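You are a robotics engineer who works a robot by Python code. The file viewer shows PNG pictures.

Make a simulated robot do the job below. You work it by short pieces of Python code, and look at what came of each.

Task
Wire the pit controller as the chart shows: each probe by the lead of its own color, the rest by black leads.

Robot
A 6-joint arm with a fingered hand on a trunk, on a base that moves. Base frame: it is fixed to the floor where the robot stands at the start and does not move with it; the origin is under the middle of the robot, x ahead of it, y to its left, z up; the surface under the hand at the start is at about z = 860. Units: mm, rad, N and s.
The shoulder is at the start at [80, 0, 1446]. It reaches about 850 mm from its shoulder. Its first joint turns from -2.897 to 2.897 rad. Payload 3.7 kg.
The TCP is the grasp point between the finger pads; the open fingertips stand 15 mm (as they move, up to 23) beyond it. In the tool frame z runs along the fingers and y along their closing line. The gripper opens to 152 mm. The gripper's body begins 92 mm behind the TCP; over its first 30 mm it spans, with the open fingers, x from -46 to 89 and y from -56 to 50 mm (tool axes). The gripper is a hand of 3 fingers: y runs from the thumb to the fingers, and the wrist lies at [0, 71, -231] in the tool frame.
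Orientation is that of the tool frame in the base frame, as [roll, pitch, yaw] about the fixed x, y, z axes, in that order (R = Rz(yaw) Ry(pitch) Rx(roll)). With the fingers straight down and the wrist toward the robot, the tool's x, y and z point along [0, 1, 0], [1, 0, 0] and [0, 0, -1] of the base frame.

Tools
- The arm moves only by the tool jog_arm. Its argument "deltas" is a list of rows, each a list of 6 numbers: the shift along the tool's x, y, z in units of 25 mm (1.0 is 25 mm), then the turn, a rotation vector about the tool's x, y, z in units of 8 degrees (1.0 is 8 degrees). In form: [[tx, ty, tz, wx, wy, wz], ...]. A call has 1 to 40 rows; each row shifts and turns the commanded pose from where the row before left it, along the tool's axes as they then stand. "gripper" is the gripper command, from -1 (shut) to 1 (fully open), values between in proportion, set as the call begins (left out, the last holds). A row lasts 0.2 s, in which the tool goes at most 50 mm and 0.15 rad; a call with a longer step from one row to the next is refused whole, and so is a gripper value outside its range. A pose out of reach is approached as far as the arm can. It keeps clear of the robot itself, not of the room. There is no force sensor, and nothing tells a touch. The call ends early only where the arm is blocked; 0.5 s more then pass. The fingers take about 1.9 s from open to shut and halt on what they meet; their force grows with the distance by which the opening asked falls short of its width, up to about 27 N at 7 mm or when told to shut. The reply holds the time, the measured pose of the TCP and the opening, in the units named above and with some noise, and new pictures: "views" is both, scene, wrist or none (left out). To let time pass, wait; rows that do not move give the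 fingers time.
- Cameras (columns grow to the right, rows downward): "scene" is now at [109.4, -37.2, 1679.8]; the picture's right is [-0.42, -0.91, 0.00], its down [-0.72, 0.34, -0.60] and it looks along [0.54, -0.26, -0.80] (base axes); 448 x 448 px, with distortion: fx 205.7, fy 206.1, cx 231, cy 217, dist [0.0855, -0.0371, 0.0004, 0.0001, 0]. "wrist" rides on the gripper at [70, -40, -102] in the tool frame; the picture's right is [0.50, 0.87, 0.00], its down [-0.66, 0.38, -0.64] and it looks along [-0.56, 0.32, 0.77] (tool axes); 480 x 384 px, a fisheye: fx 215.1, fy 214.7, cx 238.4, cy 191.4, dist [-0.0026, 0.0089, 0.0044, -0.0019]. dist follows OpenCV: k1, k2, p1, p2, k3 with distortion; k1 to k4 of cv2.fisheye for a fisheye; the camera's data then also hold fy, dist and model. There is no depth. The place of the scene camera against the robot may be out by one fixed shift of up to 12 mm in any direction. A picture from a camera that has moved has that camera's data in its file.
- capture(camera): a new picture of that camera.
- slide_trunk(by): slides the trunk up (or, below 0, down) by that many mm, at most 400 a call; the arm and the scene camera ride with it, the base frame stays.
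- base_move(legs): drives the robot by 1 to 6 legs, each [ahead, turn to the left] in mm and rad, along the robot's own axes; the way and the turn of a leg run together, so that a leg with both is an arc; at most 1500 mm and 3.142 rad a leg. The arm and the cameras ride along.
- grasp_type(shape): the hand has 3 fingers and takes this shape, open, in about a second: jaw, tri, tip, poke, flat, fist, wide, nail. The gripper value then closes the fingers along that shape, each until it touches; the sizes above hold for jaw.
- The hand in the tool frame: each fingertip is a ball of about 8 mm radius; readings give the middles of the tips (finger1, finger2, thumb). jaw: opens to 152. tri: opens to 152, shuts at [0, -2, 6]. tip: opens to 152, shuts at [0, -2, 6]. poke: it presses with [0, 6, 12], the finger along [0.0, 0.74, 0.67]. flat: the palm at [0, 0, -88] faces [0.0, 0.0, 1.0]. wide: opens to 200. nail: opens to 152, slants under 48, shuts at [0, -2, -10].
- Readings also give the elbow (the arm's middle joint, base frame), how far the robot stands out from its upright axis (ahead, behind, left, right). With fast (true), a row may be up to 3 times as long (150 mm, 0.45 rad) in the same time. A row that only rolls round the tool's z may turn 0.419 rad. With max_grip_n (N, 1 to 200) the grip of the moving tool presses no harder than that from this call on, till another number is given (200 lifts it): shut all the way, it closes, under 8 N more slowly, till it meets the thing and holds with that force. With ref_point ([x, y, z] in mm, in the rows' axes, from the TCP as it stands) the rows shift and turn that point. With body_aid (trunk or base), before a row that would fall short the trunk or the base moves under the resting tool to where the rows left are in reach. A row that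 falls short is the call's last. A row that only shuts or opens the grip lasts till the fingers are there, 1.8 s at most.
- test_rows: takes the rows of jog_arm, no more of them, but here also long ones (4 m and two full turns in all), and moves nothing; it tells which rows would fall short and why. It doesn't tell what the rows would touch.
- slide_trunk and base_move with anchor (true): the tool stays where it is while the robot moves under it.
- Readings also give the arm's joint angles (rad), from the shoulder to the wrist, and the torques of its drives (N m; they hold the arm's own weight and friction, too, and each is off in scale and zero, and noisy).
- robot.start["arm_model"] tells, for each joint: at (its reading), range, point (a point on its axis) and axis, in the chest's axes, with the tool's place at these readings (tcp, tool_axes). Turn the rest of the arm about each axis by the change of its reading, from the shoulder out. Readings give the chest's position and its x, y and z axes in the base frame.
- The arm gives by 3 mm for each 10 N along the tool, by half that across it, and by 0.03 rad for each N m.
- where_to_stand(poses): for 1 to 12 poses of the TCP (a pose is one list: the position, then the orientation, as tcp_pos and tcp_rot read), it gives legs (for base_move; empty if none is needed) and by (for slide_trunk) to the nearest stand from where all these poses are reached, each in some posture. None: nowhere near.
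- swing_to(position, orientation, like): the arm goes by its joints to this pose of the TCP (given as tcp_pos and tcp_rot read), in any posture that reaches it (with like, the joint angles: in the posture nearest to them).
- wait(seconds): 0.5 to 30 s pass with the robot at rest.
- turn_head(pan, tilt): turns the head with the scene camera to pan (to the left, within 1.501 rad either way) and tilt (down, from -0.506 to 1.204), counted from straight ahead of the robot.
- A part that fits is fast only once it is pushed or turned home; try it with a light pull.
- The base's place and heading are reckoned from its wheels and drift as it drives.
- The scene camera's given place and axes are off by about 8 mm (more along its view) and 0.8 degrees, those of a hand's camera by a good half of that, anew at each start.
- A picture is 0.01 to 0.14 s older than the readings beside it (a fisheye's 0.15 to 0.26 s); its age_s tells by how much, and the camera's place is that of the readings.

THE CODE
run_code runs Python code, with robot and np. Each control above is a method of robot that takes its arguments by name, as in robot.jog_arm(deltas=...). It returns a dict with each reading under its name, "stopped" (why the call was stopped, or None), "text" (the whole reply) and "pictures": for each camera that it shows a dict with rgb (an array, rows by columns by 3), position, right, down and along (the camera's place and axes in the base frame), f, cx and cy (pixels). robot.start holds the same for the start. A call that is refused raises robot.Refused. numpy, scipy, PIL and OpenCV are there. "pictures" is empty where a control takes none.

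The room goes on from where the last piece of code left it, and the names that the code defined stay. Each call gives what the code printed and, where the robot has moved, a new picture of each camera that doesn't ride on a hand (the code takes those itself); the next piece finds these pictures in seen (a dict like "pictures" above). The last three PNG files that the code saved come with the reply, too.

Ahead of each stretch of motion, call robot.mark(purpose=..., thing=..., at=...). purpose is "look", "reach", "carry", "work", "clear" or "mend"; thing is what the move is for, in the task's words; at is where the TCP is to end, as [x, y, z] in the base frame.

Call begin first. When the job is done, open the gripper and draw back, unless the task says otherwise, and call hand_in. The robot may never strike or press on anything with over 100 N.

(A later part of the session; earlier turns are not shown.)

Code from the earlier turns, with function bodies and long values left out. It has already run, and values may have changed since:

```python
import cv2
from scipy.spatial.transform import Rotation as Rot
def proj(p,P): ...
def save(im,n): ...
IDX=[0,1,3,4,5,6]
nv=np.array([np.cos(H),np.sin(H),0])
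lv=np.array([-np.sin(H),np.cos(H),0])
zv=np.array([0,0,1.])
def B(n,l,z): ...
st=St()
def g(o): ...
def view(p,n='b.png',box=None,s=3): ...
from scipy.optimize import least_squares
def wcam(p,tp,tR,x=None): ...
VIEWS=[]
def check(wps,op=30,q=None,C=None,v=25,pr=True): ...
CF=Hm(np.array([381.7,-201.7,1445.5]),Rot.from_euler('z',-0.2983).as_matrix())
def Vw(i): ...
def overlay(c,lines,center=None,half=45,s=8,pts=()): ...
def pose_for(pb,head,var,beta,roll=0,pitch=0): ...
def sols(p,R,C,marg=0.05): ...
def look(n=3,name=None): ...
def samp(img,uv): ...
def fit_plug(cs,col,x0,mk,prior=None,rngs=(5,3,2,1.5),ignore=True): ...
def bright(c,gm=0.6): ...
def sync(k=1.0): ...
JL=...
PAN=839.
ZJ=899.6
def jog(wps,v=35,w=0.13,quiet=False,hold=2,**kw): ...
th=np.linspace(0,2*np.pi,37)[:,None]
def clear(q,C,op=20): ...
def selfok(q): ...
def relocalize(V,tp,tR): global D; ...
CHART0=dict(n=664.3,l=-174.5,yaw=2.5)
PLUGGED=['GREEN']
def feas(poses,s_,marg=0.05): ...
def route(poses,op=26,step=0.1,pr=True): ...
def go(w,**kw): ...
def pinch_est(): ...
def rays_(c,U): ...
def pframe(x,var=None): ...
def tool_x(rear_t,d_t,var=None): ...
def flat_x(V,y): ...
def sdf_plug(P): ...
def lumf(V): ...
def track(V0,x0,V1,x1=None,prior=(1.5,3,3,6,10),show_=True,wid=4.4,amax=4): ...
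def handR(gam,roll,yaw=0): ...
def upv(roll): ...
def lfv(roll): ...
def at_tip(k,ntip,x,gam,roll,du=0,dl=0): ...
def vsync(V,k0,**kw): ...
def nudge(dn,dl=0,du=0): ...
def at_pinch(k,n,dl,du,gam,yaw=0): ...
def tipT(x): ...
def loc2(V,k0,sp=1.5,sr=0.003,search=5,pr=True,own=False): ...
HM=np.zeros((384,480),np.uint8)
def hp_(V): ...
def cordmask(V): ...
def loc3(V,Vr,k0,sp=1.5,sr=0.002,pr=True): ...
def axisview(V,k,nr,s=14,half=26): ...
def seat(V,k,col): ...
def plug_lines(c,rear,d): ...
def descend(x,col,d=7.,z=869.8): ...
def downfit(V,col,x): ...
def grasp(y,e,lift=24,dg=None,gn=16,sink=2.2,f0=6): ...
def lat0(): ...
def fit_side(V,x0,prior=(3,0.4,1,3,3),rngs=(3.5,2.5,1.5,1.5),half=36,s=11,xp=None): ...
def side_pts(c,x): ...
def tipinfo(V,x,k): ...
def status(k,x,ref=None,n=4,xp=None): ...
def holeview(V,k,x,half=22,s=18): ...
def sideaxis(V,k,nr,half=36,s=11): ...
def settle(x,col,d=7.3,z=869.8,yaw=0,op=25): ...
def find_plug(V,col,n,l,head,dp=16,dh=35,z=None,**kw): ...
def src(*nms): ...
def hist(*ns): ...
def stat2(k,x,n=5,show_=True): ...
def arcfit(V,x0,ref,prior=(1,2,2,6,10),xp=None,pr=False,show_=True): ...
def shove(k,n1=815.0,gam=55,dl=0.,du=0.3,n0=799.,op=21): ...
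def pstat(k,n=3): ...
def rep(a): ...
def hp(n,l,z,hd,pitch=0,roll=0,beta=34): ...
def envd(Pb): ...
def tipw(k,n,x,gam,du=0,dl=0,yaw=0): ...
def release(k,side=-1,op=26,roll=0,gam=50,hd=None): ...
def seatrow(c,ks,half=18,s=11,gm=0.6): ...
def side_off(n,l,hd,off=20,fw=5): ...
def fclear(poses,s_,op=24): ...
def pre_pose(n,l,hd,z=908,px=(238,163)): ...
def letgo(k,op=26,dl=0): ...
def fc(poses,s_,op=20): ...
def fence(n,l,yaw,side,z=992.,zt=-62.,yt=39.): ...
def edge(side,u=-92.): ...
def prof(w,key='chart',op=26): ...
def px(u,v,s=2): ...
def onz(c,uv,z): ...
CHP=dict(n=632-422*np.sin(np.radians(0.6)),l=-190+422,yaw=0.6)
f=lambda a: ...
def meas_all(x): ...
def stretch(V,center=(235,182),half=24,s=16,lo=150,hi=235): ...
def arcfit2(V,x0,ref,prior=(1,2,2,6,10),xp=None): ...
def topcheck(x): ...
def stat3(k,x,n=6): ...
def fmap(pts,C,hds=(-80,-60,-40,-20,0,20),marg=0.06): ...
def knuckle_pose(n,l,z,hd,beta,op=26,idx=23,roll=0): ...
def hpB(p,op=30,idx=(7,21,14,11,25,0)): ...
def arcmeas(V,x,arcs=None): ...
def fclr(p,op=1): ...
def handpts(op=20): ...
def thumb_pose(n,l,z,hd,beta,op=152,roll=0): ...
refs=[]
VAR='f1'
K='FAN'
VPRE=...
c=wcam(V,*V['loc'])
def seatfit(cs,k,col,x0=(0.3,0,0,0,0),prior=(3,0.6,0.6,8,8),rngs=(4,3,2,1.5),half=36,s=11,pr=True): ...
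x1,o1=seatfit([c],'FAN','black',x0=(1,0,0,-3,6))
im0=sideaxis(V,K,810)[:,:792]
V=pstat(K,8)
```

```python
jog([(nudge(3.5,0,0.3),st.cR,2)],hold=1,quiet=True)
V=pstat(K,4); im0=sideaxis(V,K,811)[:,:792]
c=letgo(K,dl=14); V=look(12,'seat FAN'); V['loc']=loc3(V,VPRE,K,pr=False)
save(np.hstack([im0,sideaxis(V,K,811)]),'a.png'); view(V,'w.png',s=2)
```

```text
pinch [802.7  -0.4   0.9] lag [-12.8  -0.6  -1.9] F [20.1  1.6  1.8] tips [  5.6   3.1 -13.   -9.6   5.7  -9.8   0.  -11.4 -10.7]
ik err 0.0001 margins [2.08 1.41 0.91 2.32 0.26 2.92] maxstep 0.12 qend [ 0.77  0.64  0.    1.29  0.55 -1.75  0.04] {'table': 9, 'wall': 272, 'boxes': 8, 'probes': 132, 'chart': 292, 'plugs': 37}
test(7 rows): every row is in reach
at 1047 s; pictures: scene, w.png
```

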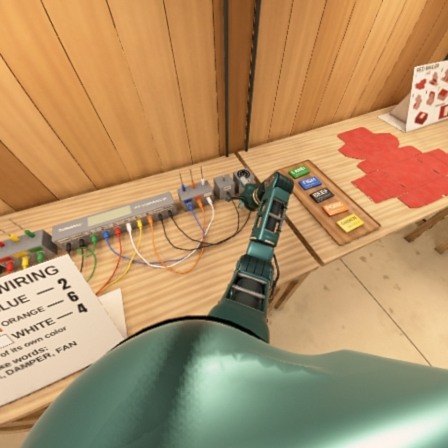

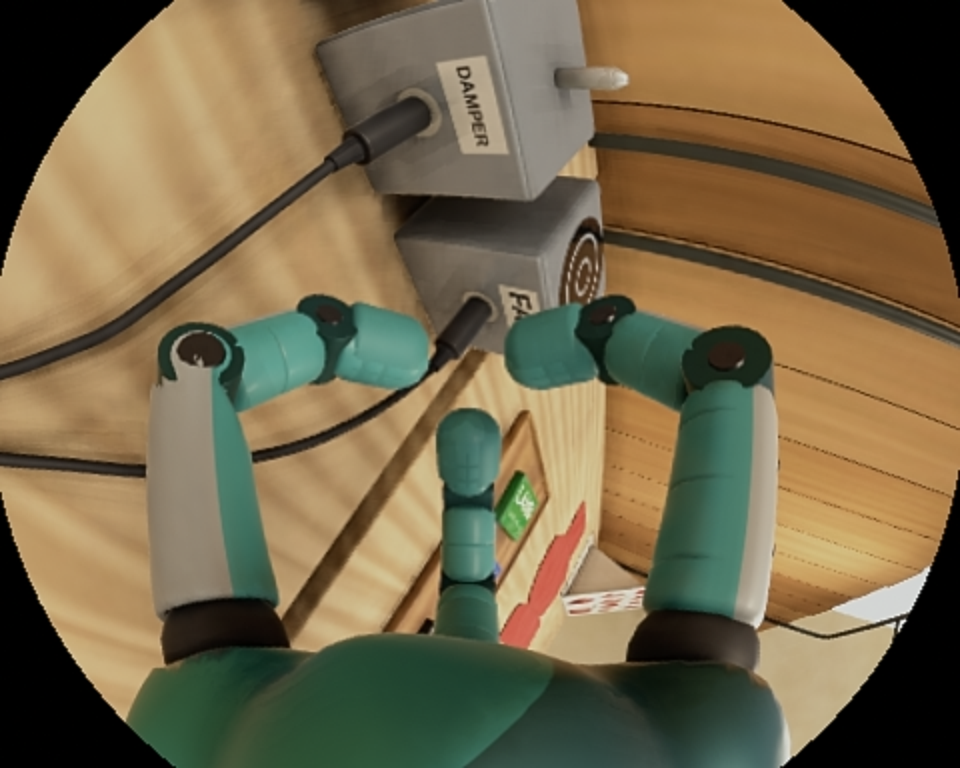

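```python
save(np.vstack([sideaxis(V,'FAN',811,half=30,s=12),sideaxis(V,'DAMPER',811,half=36,s=10)]),'z.png')
```

```text
at 1047 s; pictures: z.png
```

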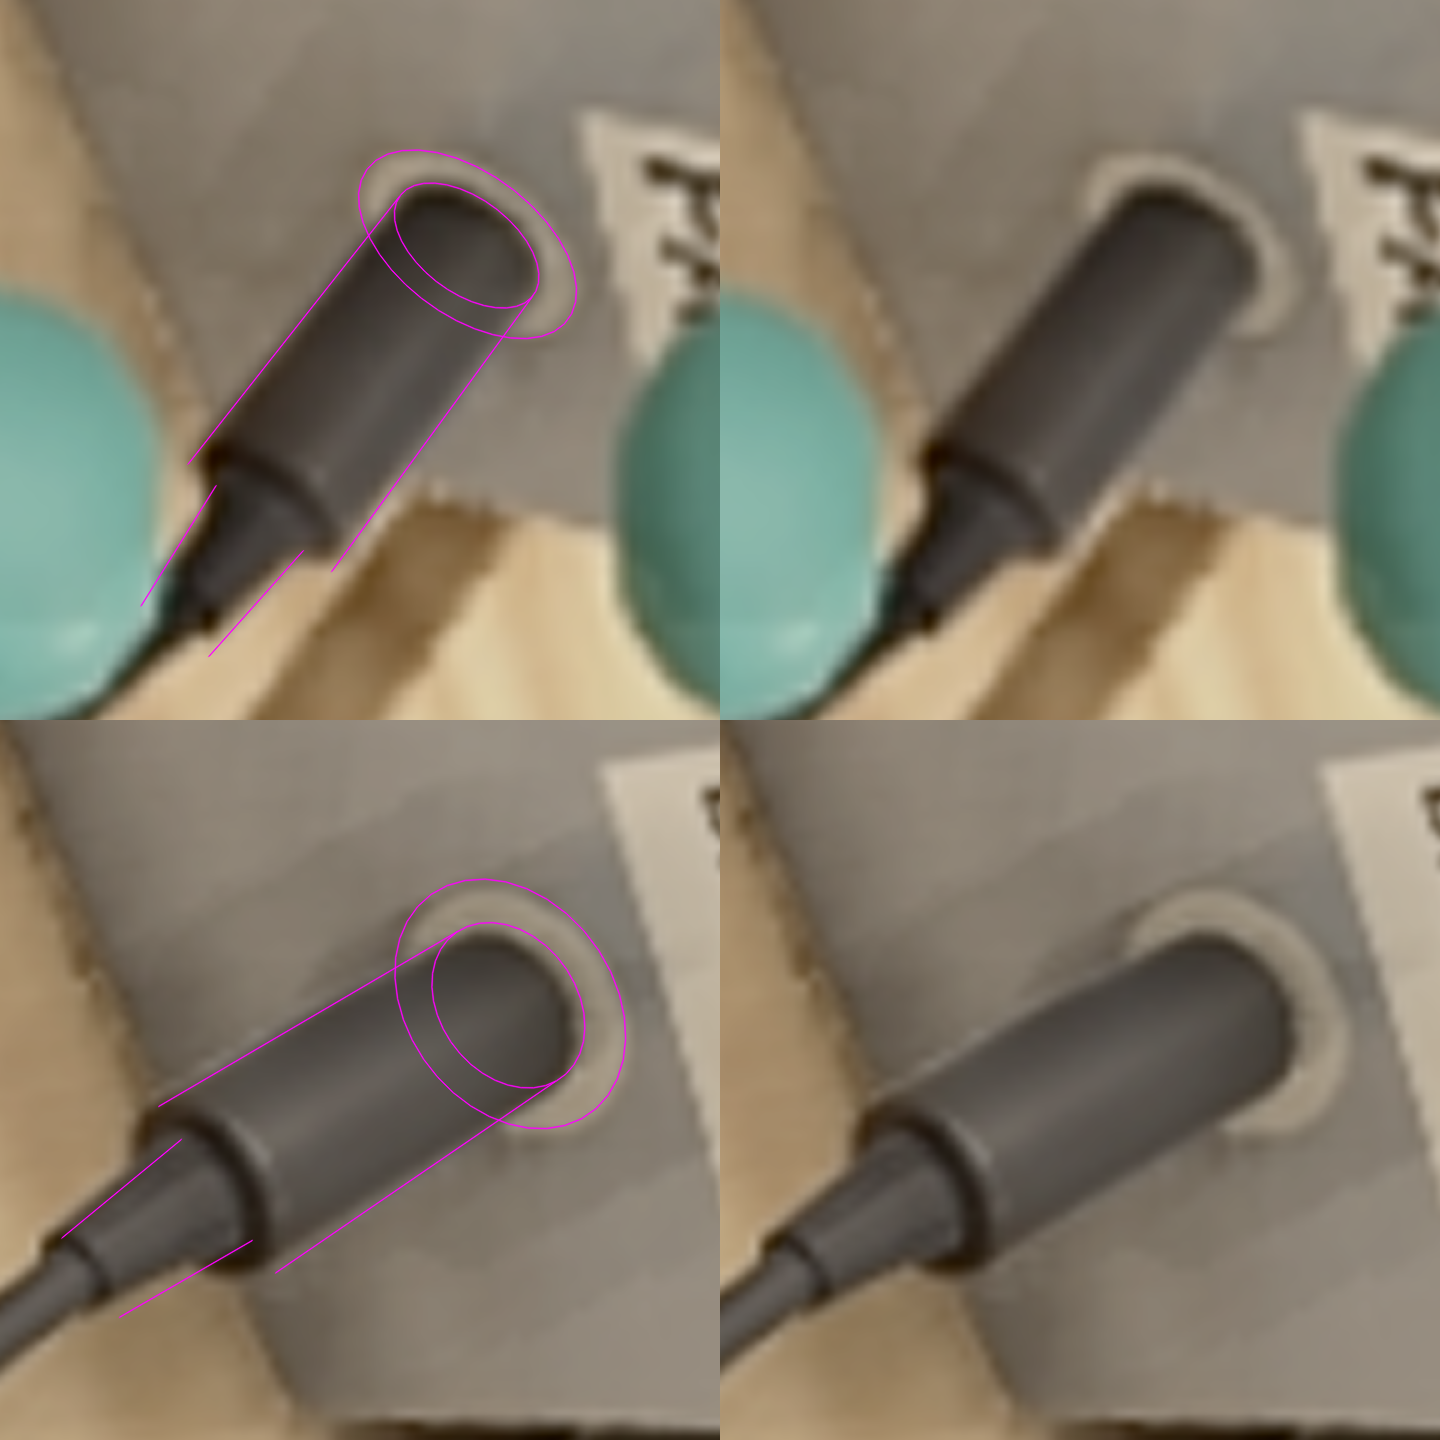

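```python
SE={'GREEN':100,'YELLOW':102,'POWER':106,'cPOWER':115,'j1':133,'j2':148,'cALARM':168,'ALARM':177,'RED':189,'j3':201,'WHITE':222,'j4':234,'j5':251,'j6':264,'ORANGE':274,'BLUE':284,'cDAMPER':305,'DAMPER':315,'cFAN':340,'FAN':357}
def sedge(img,uv,nr,lo,hi,mode):
    ss=np.arange(lo-0.6,hi+0.61,0.1); pr=samp(img,uv[:,None]+ss[None,:,None]*nr[:,None]); d=pr[:,12:]-pr[:,:-12]; sm=ss[6:-6]
    gm=np.linalg.norm(d,axis=2) if mode=='abs' else -d.mean(2)
    return sm,gm
def peak(sm,a):
    k=a.argmax(); w=np.clip(a-0.6*a[k],0,None)*(np.abs(sm-sm[k])<1.1); return (w*sm).sum()/max(w.sum(),1e-9),a[k],0<k<len(sm)-1
def gapmeas(c,k,ret=False):
    J=B(PAN,JL[k],ZJ); v=c['position']-J; dist=np.linalg.norm(v); v/=dist; ang=np.degrees(np.arccos(-v@nv))
    if dist>215 or not 27<ang<66: return None
    if (J-c['position'])@c['along']/dist<0.5: return None
    e1=v-(v@nv)*nv; e1/=np.linalg.norm(e1); e2=np.cross(nv,e1)       # e1: toward the camera in the panel plane
    rad=lambda a:np.outer(np.cos(a),e1)+np.outer(np.sin(a),e2)
    A=np.radians(np.arange(-95,96,7.)); P=J+9.2*rad(A); uv=proj(c,P); nr=proj(c,P+0.2*rad(A))-uv
    t=np.gradient(uv,axis=0); n2=np.c_[t[:,1],-t[:,0]]; n2*=np.sign((n2*nr).sum(1))[:,None]; nr=n2/np.linalg.norm(n2,axis=1,keepdims=True)
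    if uv.min()<8 or uv[:,0].max()>471 or uv[:,1].max()>375 or HM[uv[:,1].round().astype(int),uv[:,0].round().astype(int)].mean()>0.15: return None
    img=c['rgb']/255.
    A2=np.radians(np.arange(-54,55,6.)); P2=J+6.1*rad(A2); u2=proj(c,P2); t=np.gradient(u2,axis=0); m2=np.c_[t[:,1],-t[:,0]]; m2*=np.sign((m2*(proj(c,P2+0.2*rad(A2))-u2)).sum(1))[:,None]; m2/=np.linalg.norm(m2,axis=1,keepdims=True)
    S_=np.array([J-a*nv+sg*6.1*e2 for a in(2,5,8,11) for sg in(1,-1)]); us=proj(c,S_); ns=proj(c,S_+np.array([sg*e2 for a in range(4) for sg in(1,-1)])*0.2)-us; ns/=np.linalg.norm(ns,axis=1,keepdims=True)
    G=np.arange(-5,5.1,0.5); SH=np.array([(a,b) for a in G for b in G])
    def gr(u,n_): return samp(img,(u+0.7*n_)[None]+SH[:,None])-samp(img,(u-0.7*n_)[None]+SH[:,None])
    sc=np.clip(-gr(uv,nr).mean(2),-0.03,0.07).mean(1)/0.07+np.clip(np.linalg.norm(gr(us,ns),axis=2),0,0.2).mean(1)/0.2*0.6+np.clip(np.linalg.norm(gr(u2-0.4*m2,m2),axis=2),0,0.2).mean(1)/0.2*0.6
    sh=SH[sc.argmax()].astype(float)
    for it in range(2):
        sm,gm=sedge(img,uv+sh,nr,-1.2,1.2,'down'); R=np.array([peak(sm,a) for a in gm]); ok=(R[:,2]>0)&(R[:,1]>0.02)
        if ok.sum()<14: return None
        s=least_squares(lambda x:np.r_[(nr[ok]@x-R[ok,0])/0.25,x/2],[0,0],loss='cauchy'); sh=sh+s.x; res=np.median(np.abs(s.fun))*0.25
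    sm,gm=sedge(img,u2+sh,m2,-3.0,1.2,'abs'); R=np.array([peak(sm,a) for a in gm]); dg=((proj(c,P2-nv)-u2)*m2).sum(1); ok=R[:,2]>0
    if ok.sum()<12: return None
    gs=R[ok,0]/dg[ok]; out=(float(np.median(gs)),float(np.median(np.abs(gs-np.median(gs)))),res,dist,ang,sh)
    return out
GM={}
for k,i0 in SE.items():
    rs=[]
    for i in range(i0,len(VIEWS)):
        p=VIEWS[i]
        if 'tp' not in p: continue
        r=gapmeas(wcam(p,p['tp'],p['tR']),k)
        if r and r[2]<0.22 and r[1]<0.45: rs.append((i,)+r)
    GM[k]=rs
    if rs:
        a=np.array([r[1] for r in rs]); print('%-8s n=%2d median %.2f  iqr %.2f..%.2f'%(k,len(a),np.median(a),*np.percentile(a,[25,75])),[(r[0],round(r[1],1),int(r[4])) for r in sorted(rs,key=lambda r:r[4])[:5]])
    else: print(k,'none')
```

```text
GREEN    n= 5 median -0.02  iqr -0.10..-0.01 [(131, -0.1, 198), (132, -0.0, 199), (130, -0.0, 200), (129, -0.0, 200), (106, -0.4, 205)]
YELLOW   n= 2 median 1.35  iqr 1.26..1.45 [(168, 1.2, 184), (106, 1.5, 187)]
POWER    n= 4 median -0.54  iqr -0.63..-0.44 [(188, -0.6, 86), (187, -0.7, 91), (189, -0.5, 131), (169, -0.4, 209)]
cPOWER   n=24 median -0.15  iqr -0.25..-0.03 [(128, -0.2, 139), (126, -0.3, 140), (127, -0.3, 140), (124, -0.1, 142), (125, -0.2, 142)]
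j1       n= 5 median -0.17  iqr -0.24..-0.10 [(200, -0.6, 155), (230, -0.2, 178), (133, -0.2, 179), (233, -0.0, 182), (148, -0.1, 199)]
j2       n=18 median -0.03  iqr -0.38..0.02 [(250, -0.0, 166), (249, 0.0, 170), (247, 0.1, 173), (246, 0.0, 173), (245, 0.0, 173)]
cALARM   n= 1 median -0.54  iqr -0.54..-0.54 [(168, -0.5, 186)]
ALARM    n= 1 median 0.27  iqr 0.27..0.27 [(177, 0.3, 175)]
RED none
j3       n=16 median 1.56  iqr 1.47..1.59 [(250, 1.5, 147), (249, 1.5, 152), (248, 1.5, 153), (247, 1.6, 155), (246, 1.6, 155)]
WHITE    n= 7 median -0.14  iqr -0.32..-0.08 [(314, -0.3, 99), (312, -0.1, 100), (311, -0.1, 102), (313, -0.4, 104), (315, 0.0, 144)]
j4       n=19 median 0.15  iqr 0.10..0.24 [(250, 0.1, 137), (248, 0.1, 142), (249, -0.0, 142), (246, 0.2, 144), (247, 0.0, 144)]
j5       n=14 median 1.44  iqr 1.39..1.73 [(263, 1.8, 135), (261, 1.3, 138), (262, 1.4, 139), (260, 1.4, 142), (259, 1.3, 145)]
j6       n= 3 median 0.59  iqr 0.24..0.62 [(264, -0.1, 173), (301, 0.7, 212), (305, 0.6, 213)]
ORANGE   n= 3 median -0.29  iqr -0.45..-0.26 [(340, -0.6, 193), (305, -0.3, 205), (301, -0.2, 205)]
BLUE     n=11 median -0.40  iqr -0.50..-0.28 [(336, 0.0, 160), (334, -0.5, 166), (332, -0.3, 167), (333, -0.3, 167), (339, -0.6, 172)]
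cDAMPER  n= 1 median -0.43  iqr -0.43..-0.43 [(305, -0.4, 198)]
DAMPER   n= 3 median 0.63  iqr 0.63..0.64 [(348, 0.6, 99), (357, 0.6, 150), (358, 0.6, 150)]
cFAN     n= 1 median -0.65  iqr -0.65..-0.65 [(340, -0.7, 200)]
FAN none
at 1047 s; pictures: none, as the robot has not moved
```

```python
relocalize(V,*V['loc']); sync(); VFAN=wcam(V,*V['loc'])
K='DAMPER'; ROLL=-15; p=VIEWS[309]; c=wcam(p,p['tp'],p['tR']); VPRE=wcam(c,*loc2(c,K,own=True,sp=2.5)); PLUGGED.remove(K)
w2=at_pinch(K,802.3,0.4,-0.2,55)
robot.mark(purpose='mend',thing='black plug, not quite flush in the jack of the DAMPER box',at=list(map(float,w2[0])))
w=[at_pinch(K,792,-22,34,55)+(24,),at_pinch(K,798,-1,18,55)+(16,),w2+(8,)]
bad,path=check(w,op=20)
if bad<0.01 and go(w,hold=3,gripper=g(20)):
    T0q=np.array(st.r['joint torques'])[IDX]; V=pstat(K,8); save(sideaxis(V,K,811),'a.png')
```

```text
base [ 190.9 -371.8 1300. ] hd 0.1
loc2 [0. 0. 0.] [0. 0. 0.] []
ik err 0.0000 margins [2.12 1.54 1.18 2.25 0.21 2.81] maxstep 0.08 qend [ 0.66  0.57  0.    1.29  0.59 -1.67  0.14] {'table': 13, 'wall': 274, 'boxes': 8, 'probes': 77, 'chart': 266, 'plugs': 37}
test(8 rows): every row is in reach
t 1049.5 pinch [ 802.8 -643.8  898.6] fk-cmd [ 0.5  0.3 -0.7] [-0.07  0.26  0.14] open 19.0 rho [16.9 18.4 18.7] z [-10.2 -10.1 -10.2] tipz [917.6 901.3 892.6] 
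   q [0.658, 0.571, 0.0, 1.281, 0.585, -1.674, 0.141] tq [-0.25, 13.49, -0.96, 5.22, 0.57, 0.44, -0.17]
  pinch [801.6   1.2  -1.5] lag [-0.7  0.8 -1.3] F [0. 0. 0.] tips [ 14.6   8.5 -10.2 -15.8   9.4 -10.1  -0.1 -18.7 -10.2]
at 1050 s; pictures: scene, a.png
```

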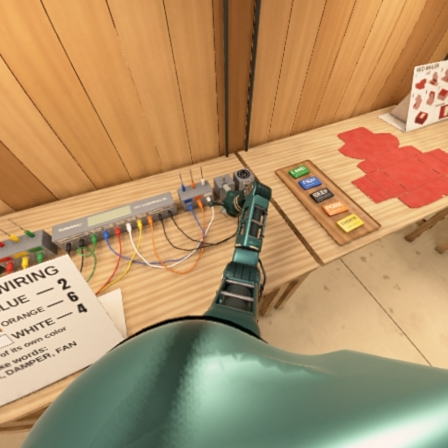

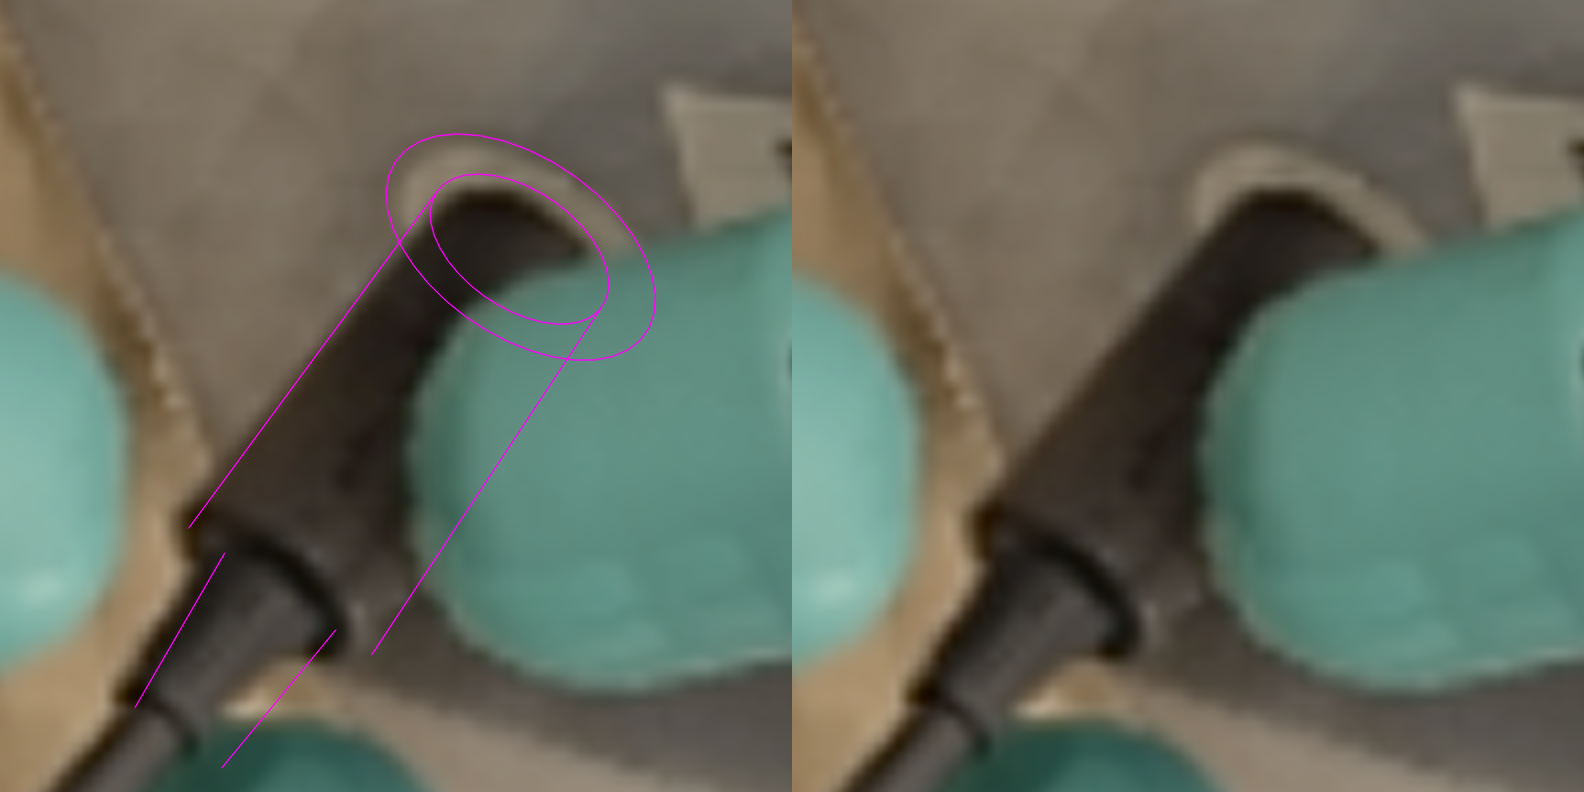

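```python
VPRE=wcam(c,*loc2(c,K,own=True,sp=2.5)); V=pstat(K,6); pin=st.pin.copy()
robot.mark(purpose='work',thing='black plug home in the jack of the DAMPER box',at=list(map(float,nudge(2))))
d=(0,0.7-pin[1],-0.4-pin[2])
jog([(nudge(*d),st.cR,3),(nudge(*d),st.cR)],hold=1,gripper=g(3.5),max_grip_n=26,quiet=True)
V=pstat(K,4); im0=sideaxis(V,K,811)[:,:792]
if np.abs(st.pin[1:]).max()<2:
    jog([(nudge(3,-st.pin[1],1.0-st.pin[2]),st.cR,2),(nudge(12.5+st.lag[0]+802-st.pin[0]*1.0+0,-st.pin[1],1.8-st.pin[2]),st.cR,2.8)],hold=2,quiet=True)
    V=pstat(K,6); im0=np.hstack([im0,sideaxis(V,K,811)[:,:792]])
save(im0,'a.png')
```

```text
loc2 [ 0.26  0.68 -0.56] [0. 0. 0.] [('DAMPER', [-0.0, -0.0])]
  pinch [801.9   2.   -1.7] lag [-0.4  1.6 -1.6] F [0. 0. 0.] tips [ 14.6   8.5 -10.2 -15.8   9.4 -10.1  -0.1 -18.7 -10.2]
  pinch [801.5  -0.   -0.2] lag [-0.8  0.8 -1.3] F [ 3.8 -0.9 -1.8] tips [  4.2   2.9 -13.5  -8.6   5.1 -10.4   0.8 -11.5  -9.8]
  pinch [802.6  -0.6   0.6] lag [-11.9   0.2  -2.7] F [21.5  1.2 -0. ] tips [  4.2   2.9 -13.5  -9.7   5.8 -11.   -0.3 -10.9 -10.9]
at 1052 s; pictures: scene, a.png
```

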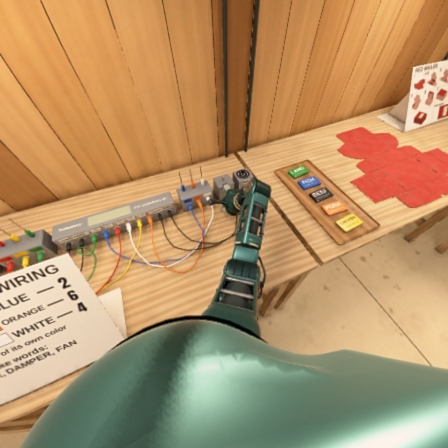

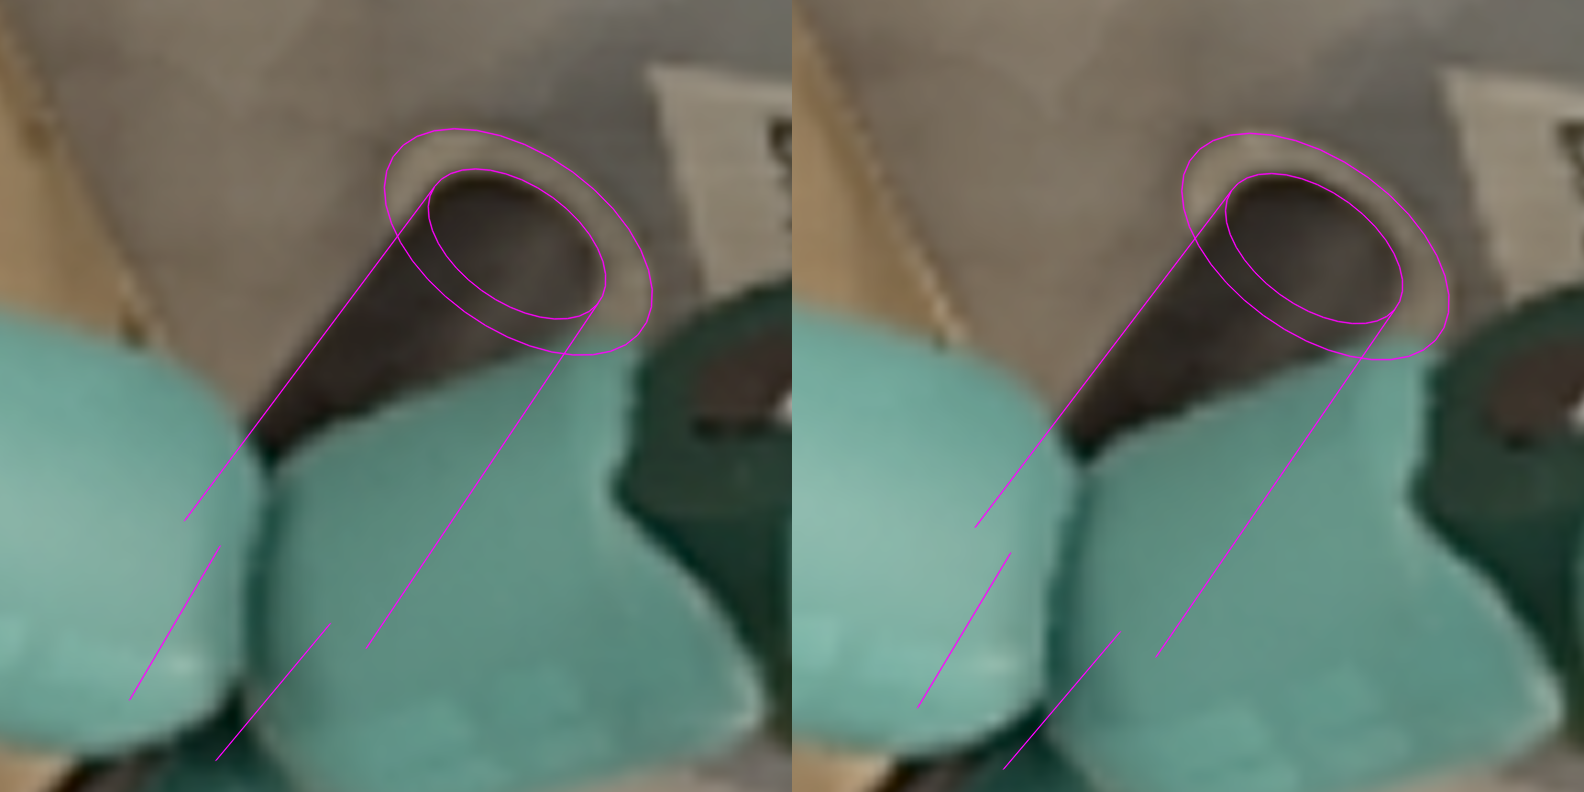

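```python
c=letgo(K,dl=14); save(seatrow(c,[K,'WHITE'],half=24,s=11,gm=0.6),'z.png'); print(gapmeas(c,K))
ROLL=0
for k in('j6','j5','j3'):
    for gam in(43,50):
        for a in((795,0,24),(802,0,2.5)):
            p=at_pinch(k,*a,gam); print(k,gam,a,fclr(p,4),[(q[IDX].round(2).tolist(),bool(selfok(q)),clear(q,CF,16)) for q in sols(*p,CF,0.04)])
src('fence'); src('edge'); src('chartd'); print(CHP,CHART0)
```

```text
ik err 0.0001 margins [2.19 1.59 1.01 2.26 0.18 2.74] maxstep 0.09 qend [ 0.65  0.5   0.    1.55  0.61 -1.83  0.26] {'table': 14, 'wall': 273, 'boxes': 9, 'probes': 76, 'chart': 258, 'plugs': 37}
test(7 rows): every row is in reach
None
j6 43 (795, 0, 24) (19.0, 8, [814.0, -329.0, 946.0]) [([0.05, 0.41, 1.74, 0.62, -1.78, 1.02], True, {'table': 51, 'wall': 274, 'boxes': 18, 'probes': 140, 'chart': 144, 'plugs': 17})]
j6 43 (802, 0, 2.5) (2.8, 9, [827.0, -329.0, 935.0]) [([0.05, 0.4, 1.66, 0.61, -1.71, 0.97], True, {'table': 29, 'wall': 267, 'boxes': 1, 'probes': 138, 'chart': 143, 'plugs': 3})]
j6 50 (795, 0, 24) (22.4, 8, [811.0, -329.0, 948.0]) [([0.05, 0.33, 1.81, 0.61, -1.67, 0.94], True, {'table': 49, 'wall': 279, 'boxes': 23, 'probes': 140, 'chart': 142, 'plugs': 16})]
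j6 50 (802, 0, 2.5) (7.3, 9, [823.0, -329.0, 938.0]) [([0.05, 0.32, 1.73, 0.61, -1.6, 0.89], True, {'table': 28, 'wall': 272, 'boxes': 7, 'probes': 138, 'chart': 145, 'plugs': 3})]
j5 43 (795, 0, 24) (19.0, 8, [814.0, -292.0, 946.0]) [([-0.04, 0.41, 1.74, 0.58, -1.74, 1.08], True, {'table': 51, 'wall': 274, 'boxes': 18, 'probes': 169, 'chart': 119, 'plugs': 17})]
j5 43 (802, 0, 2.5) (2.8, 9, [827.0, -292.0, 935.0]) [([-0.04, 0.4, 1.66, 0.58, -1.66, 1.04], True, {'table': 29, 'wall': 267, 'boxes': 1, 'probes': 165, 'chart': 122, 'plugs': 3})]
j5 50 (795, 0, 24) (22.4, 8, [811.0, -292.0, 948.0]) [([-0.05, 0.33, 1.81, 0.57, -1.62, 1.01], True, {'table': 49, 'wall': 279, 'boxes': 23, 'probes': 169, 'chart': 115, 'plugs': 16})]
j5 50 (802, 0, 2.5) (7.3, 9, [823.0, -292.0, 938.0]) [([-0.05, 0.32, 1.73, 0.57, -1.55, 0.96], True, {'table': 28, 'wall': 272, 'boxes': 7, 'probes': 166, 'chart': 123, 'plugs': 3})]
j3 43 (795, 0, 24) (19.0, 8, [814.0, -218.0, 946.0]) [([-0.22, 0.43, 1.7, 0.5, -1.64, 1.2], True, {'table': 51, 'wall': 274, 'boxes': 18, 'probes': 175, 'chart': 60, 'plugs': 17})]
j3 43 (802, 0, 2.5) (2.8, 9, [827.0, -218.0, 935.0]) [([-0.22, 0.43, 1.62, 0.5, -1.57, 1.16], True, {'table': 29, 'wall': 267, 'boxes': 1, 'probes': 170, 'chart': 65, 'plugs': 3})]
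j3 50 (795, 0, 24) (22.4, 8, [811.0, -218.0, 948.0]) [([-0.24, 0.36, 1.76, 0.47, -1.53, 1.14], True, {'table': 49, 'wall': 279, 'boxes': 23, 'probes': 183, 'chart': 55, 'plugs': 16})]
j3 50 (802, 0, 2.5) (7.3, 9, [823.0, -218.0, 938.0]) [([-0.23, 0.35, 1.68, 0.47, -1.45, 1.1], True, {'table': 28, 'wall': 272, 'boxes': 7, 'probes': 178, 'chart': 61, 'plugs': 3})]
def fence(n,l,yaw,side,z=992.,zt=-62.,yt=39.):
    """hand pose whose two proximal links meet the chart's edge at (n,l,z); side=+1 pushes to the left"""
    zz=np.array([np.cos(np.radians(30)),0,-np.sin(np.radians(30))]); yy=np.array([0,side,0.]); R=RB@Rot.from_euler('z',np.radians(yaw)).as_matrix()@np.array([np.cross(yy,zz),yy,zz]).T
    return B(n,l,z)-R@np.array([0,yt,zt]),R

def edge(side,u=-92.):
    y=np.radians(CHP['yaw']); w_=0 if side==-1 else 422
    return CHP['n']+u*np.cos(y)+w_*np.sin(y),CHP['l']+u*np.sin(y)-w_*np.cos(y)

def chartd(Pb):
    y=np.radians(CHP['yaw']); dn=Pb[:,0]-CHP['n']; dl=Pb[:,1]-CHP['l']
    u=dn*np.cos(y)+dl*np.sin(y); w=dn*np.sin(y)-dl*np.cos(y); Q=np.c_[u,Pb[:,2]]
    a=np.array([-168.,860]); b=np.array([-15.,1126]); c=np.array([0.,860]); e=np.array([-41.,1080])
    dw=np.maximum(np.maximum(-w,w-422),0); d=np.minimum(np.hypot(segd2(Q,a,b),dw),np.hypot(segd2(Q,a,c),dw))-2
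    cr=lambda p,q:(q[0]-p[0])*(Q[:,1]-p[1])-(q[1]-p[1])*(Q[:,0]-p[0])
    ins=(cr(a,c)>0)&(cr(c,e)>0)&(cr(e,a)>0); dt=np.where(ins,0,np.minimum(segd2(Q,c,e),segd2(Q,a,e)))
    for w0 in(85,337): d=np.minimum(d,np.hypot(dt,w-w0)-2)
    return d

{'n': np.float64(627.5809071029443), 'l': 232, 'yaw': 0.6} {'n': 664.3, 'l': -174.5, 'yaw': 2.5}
at 1056 s; pictures: scene, z.png
```

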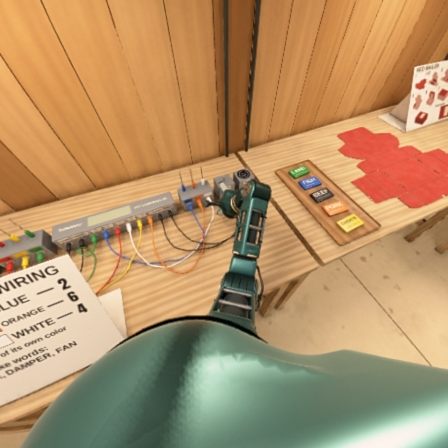

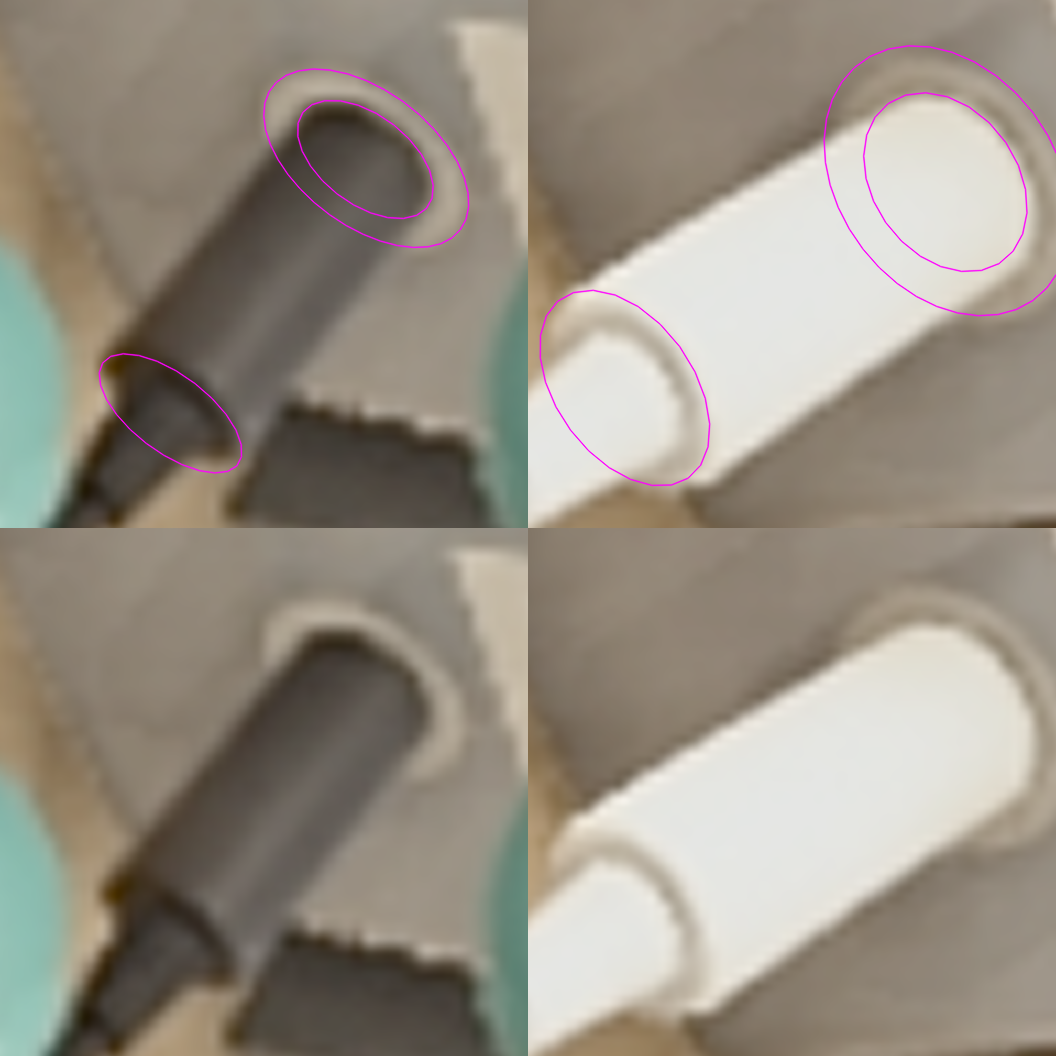

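```python
relocalize(VIEWS[-1] if False else wcam(VIEWS[-1],VIEWS[-1]['tp'],VIEWS[-1]['tR']),*loc3(wcam(VIEWS[-1],VIEWS[-1]['tp'],VIEWS[-1]['tR']),VPRE,'DAMPER',pr=False)); sync()
ROLL=0; hv=at_pinch('cDAMPER',796,-10,36,50)
robot.mark(purpose='mend',thing='yellow plug, not quite flush in jack 5',at=list(map(float,at_pinch('j5',802,0,2.5,44)[0])))
w,cl=route([pose_for((785,-520,955),0,VAR,52,-6),hv],op=18)
if min(cl.values())>12 and go(w,hold=3,gripper=g(18)):
    V=look(16,'row1'); tp,tR=loc3(V,refs[-1],'j6',sp=2.5,sr=0.001); c=wcam(V,tp,tR); VROW=c
    for k in('cFAN','cDAMPER','j6','j5','j4','j3','j2'): r=gapmeas(c,k); print(k,None if r is None else np.round(r[:5],2))
    save(seatrow(c,['j6','j5','j4','j3'],half=26,s=8,gm=0.8),'z.png'); view(V,'w.png',s=2)
```

```text
base [ 192.8 -374.7 1300. ] hd 0.1
rows 8 qend [ 0.16  0.35  0.    1.82  0.67 -1.75  0.88] {'table': 58, 'wall': 276, 'boxes': 27, 'probes': 55, 'chart': 172, 'plugs': 23} selfok True
test(8 rows): every row is in reach
t 1057.9 pinch [ 796.6 -375.5  934.4] fk-cmd [ 0.6 -0.  -1.1] [-0.04 -0.41 -0.19] open 17.2 rho [17.  16.8 16.6] z [-10.5 -10.3  -9.4] tipz [953.2 933.2 932.8] 
   q [0.162, 0.347, 0.0, 1.815, 0.667, -1.738, 0.88] tq [0.63, 11.26, -0.7, 4.1, 0.57, 0.63, -0.31]
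loc3 [-3.12  3.55  0.92] [0.3  0.82 0.  ] 2736 med 0.82
cFAN None
cDAMPER [  0.06   0.07   0.08 170.2   60.63]
j6 [  0.37   0.08   0.08 160.35  58.63]
j5 [  1.71   0.13   0.14 158.69  58.26]
j4 [  0.18   0.11   0.12 165.5   59.71]
j3 None
j2 None
at 1058 s; pictures: scene, z.png, w.png
```

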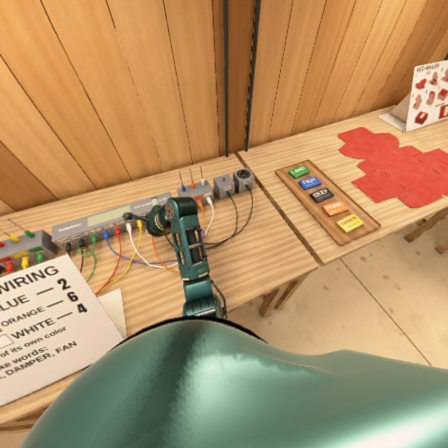

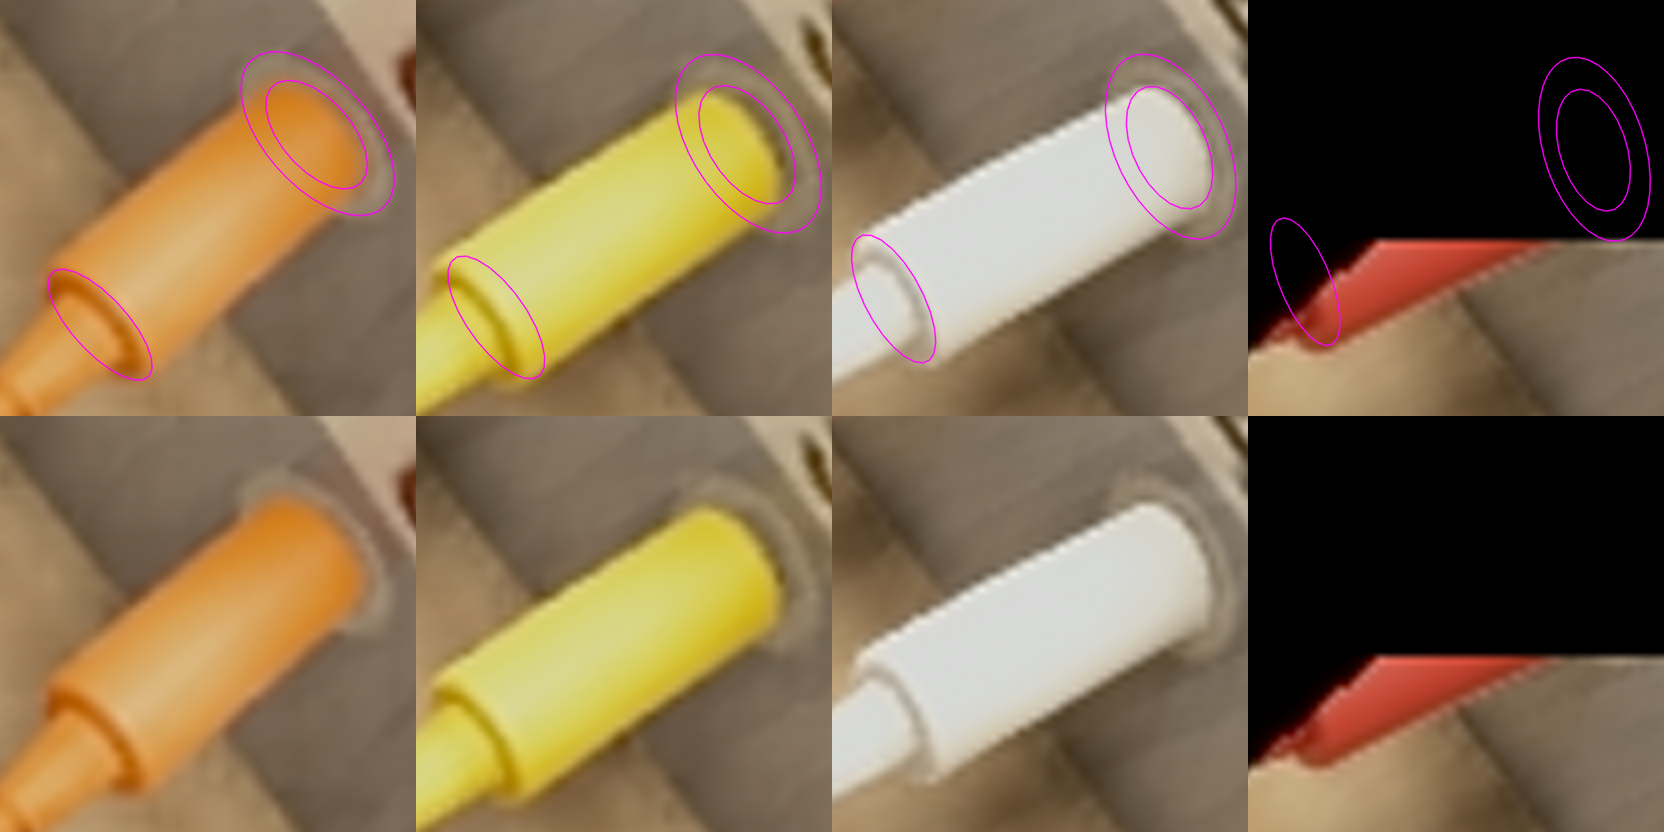

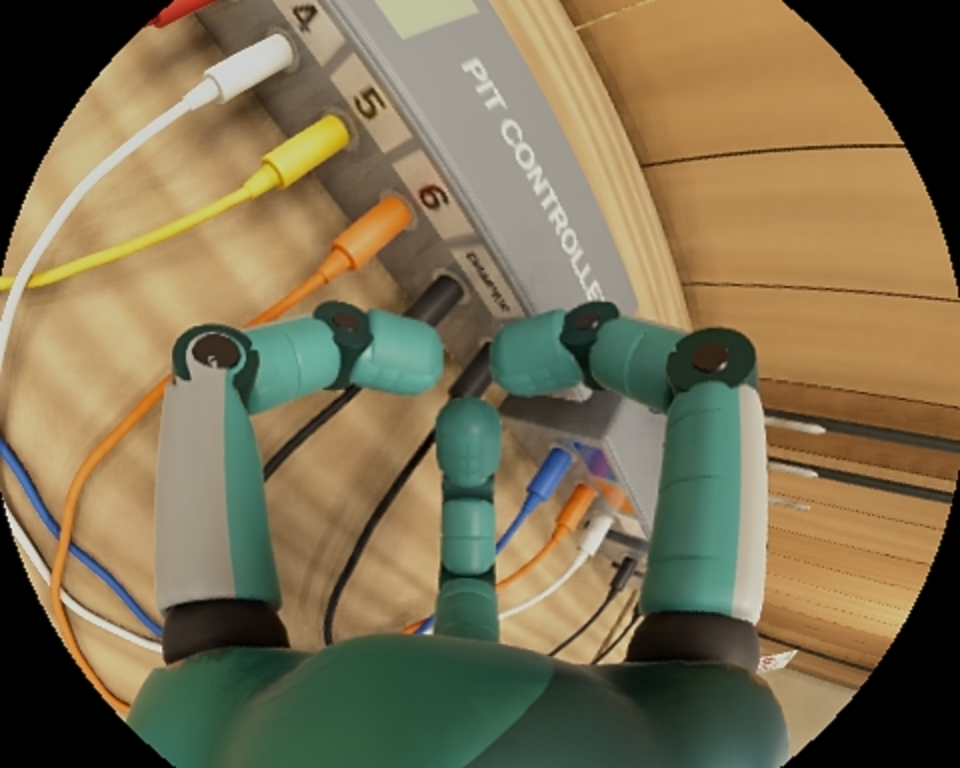

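```python
print([gapmeas(VROW,k)[5].round(2) for k in('cDAMPER','j6','j5','j4')])
tp2,tR2=loc3(V,refs[-1],'j6',sp=4,sr=0.0003); c2=wcam(V,tp2,tR2); print([gapmeas(c2,k)[5].round(2) for k in('cDAMPER','j6','j5','j4')])
def ringloc(V,ks,tp,tR,sp=4,sr=0.0015):
    """hand pose from the outer edges of the rings of seated plugs"""
    c=wcam(V,tp,tR); obs=[]
    for k in ks:
        r=gapmeas(c,k)
        if r and r[2]<0.25: J=B(PAN,JL[k],ZJ); obs.append((J,proj(c,J)+r[5]))
    pose=lambda x:(V['tp']+B(*x[:3]),Rot.from_rotvec(x[3:]).as_matrix()@V['tR'])
    s=least_squares(lambda x:np.r_[np.concatenate([(proj(wcam(V,*pose(x)),J)-u)/0.2 for J,u in obs]),x[:3]/sp,x[3:]/sr],np.zeros(6),x_scale=[1,1,1,.002,.002,.002])
    print('ringloc',len(obs),s.x[:3].round(2),np.degrees(s.x[3:]).round(2),np.abs(s.fun[:2*len(obs)]).max().round(1)); return pose(s.x)
tp,tR=ringloc(V,('cDAMPER','j6','j5','j4'),tp,tR)
relocalize(V,tp,tR); sync(); VPRE=wcam(V,tp,tR); K='j5'; PLUGGED.remove(K)
w=[at_pinch(K,796,-4,26,46)+(30,),at_pinch(K,800,0,11,44)+(12,),at_pinch(K,801.3,0,3.0,44)+(5,)]
bad,path=check(w,op=16)
if bad<0.01 and go(w,hold=3):
    T0q=np.array(st.r['joint torques'])[IDX]; V=pstat(K,8); save(sideaxis(V,K,809.5),'a.png'); view(V,'w.png',s=2)
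```

```text
[array([-0.39,  0.18]), array([-0.33,  0.32]), array([-0.18,  0.37]), array([0. , 0.5])]
loc3 [-3.54  3.62  0.79] [ 0.  0. -0.] 2736 med 0.84
[array([-0.12,  0.08]), array([-0.1 ,  0.18]), array([0. , 0.2]), array([0.14, 0.34])]
ringloc 4 [-3.66  3.73  1.05] [-0.    0.    0.02] 0.3
base [ 189.1 -371.1 1300. ] hd 0.1
ik err 0.0000 margins [2.75 1.5  0.76 2.22 0.28 1.96] maxstep 0.07 qend [-0.04  0.39  0.    1.67  0.58 -1.65  1.03] {'table': 30, 'wall': 269, 'boxes': 3, 'probes': 124, 'chart': 120, 'plugs': 3}
test(7 rows): every row is in reach
t 1060.0 pinch [ 800.7 -292.   904.8] fk-cmd [-0.6 -0.3  2.2] [-0.07 -0.05  0.18] open 17.2 rho [17.  16.1 16.6] z [-10.5 -10.2  -9.4] tipz [921.9 904.4 903.3] 
   q [-0.042, 0.394, 0.0, 1.676, 0.576, -1.658, 1.026] tq [-0.56, 10.02, -0.55, 3.21, 0.35, 0.08, 0.01]
  pinch [801.   -0.8   5.8] lag [-0.3 -0.8  2.8] F [0. 0. 0.] tips [ 15.2   7.7 -10.5 -13.8   8.2 -10.2  -0.3 -16.6  -9.4]
at 1060 s; pictures: scene, a.png, w.png
```

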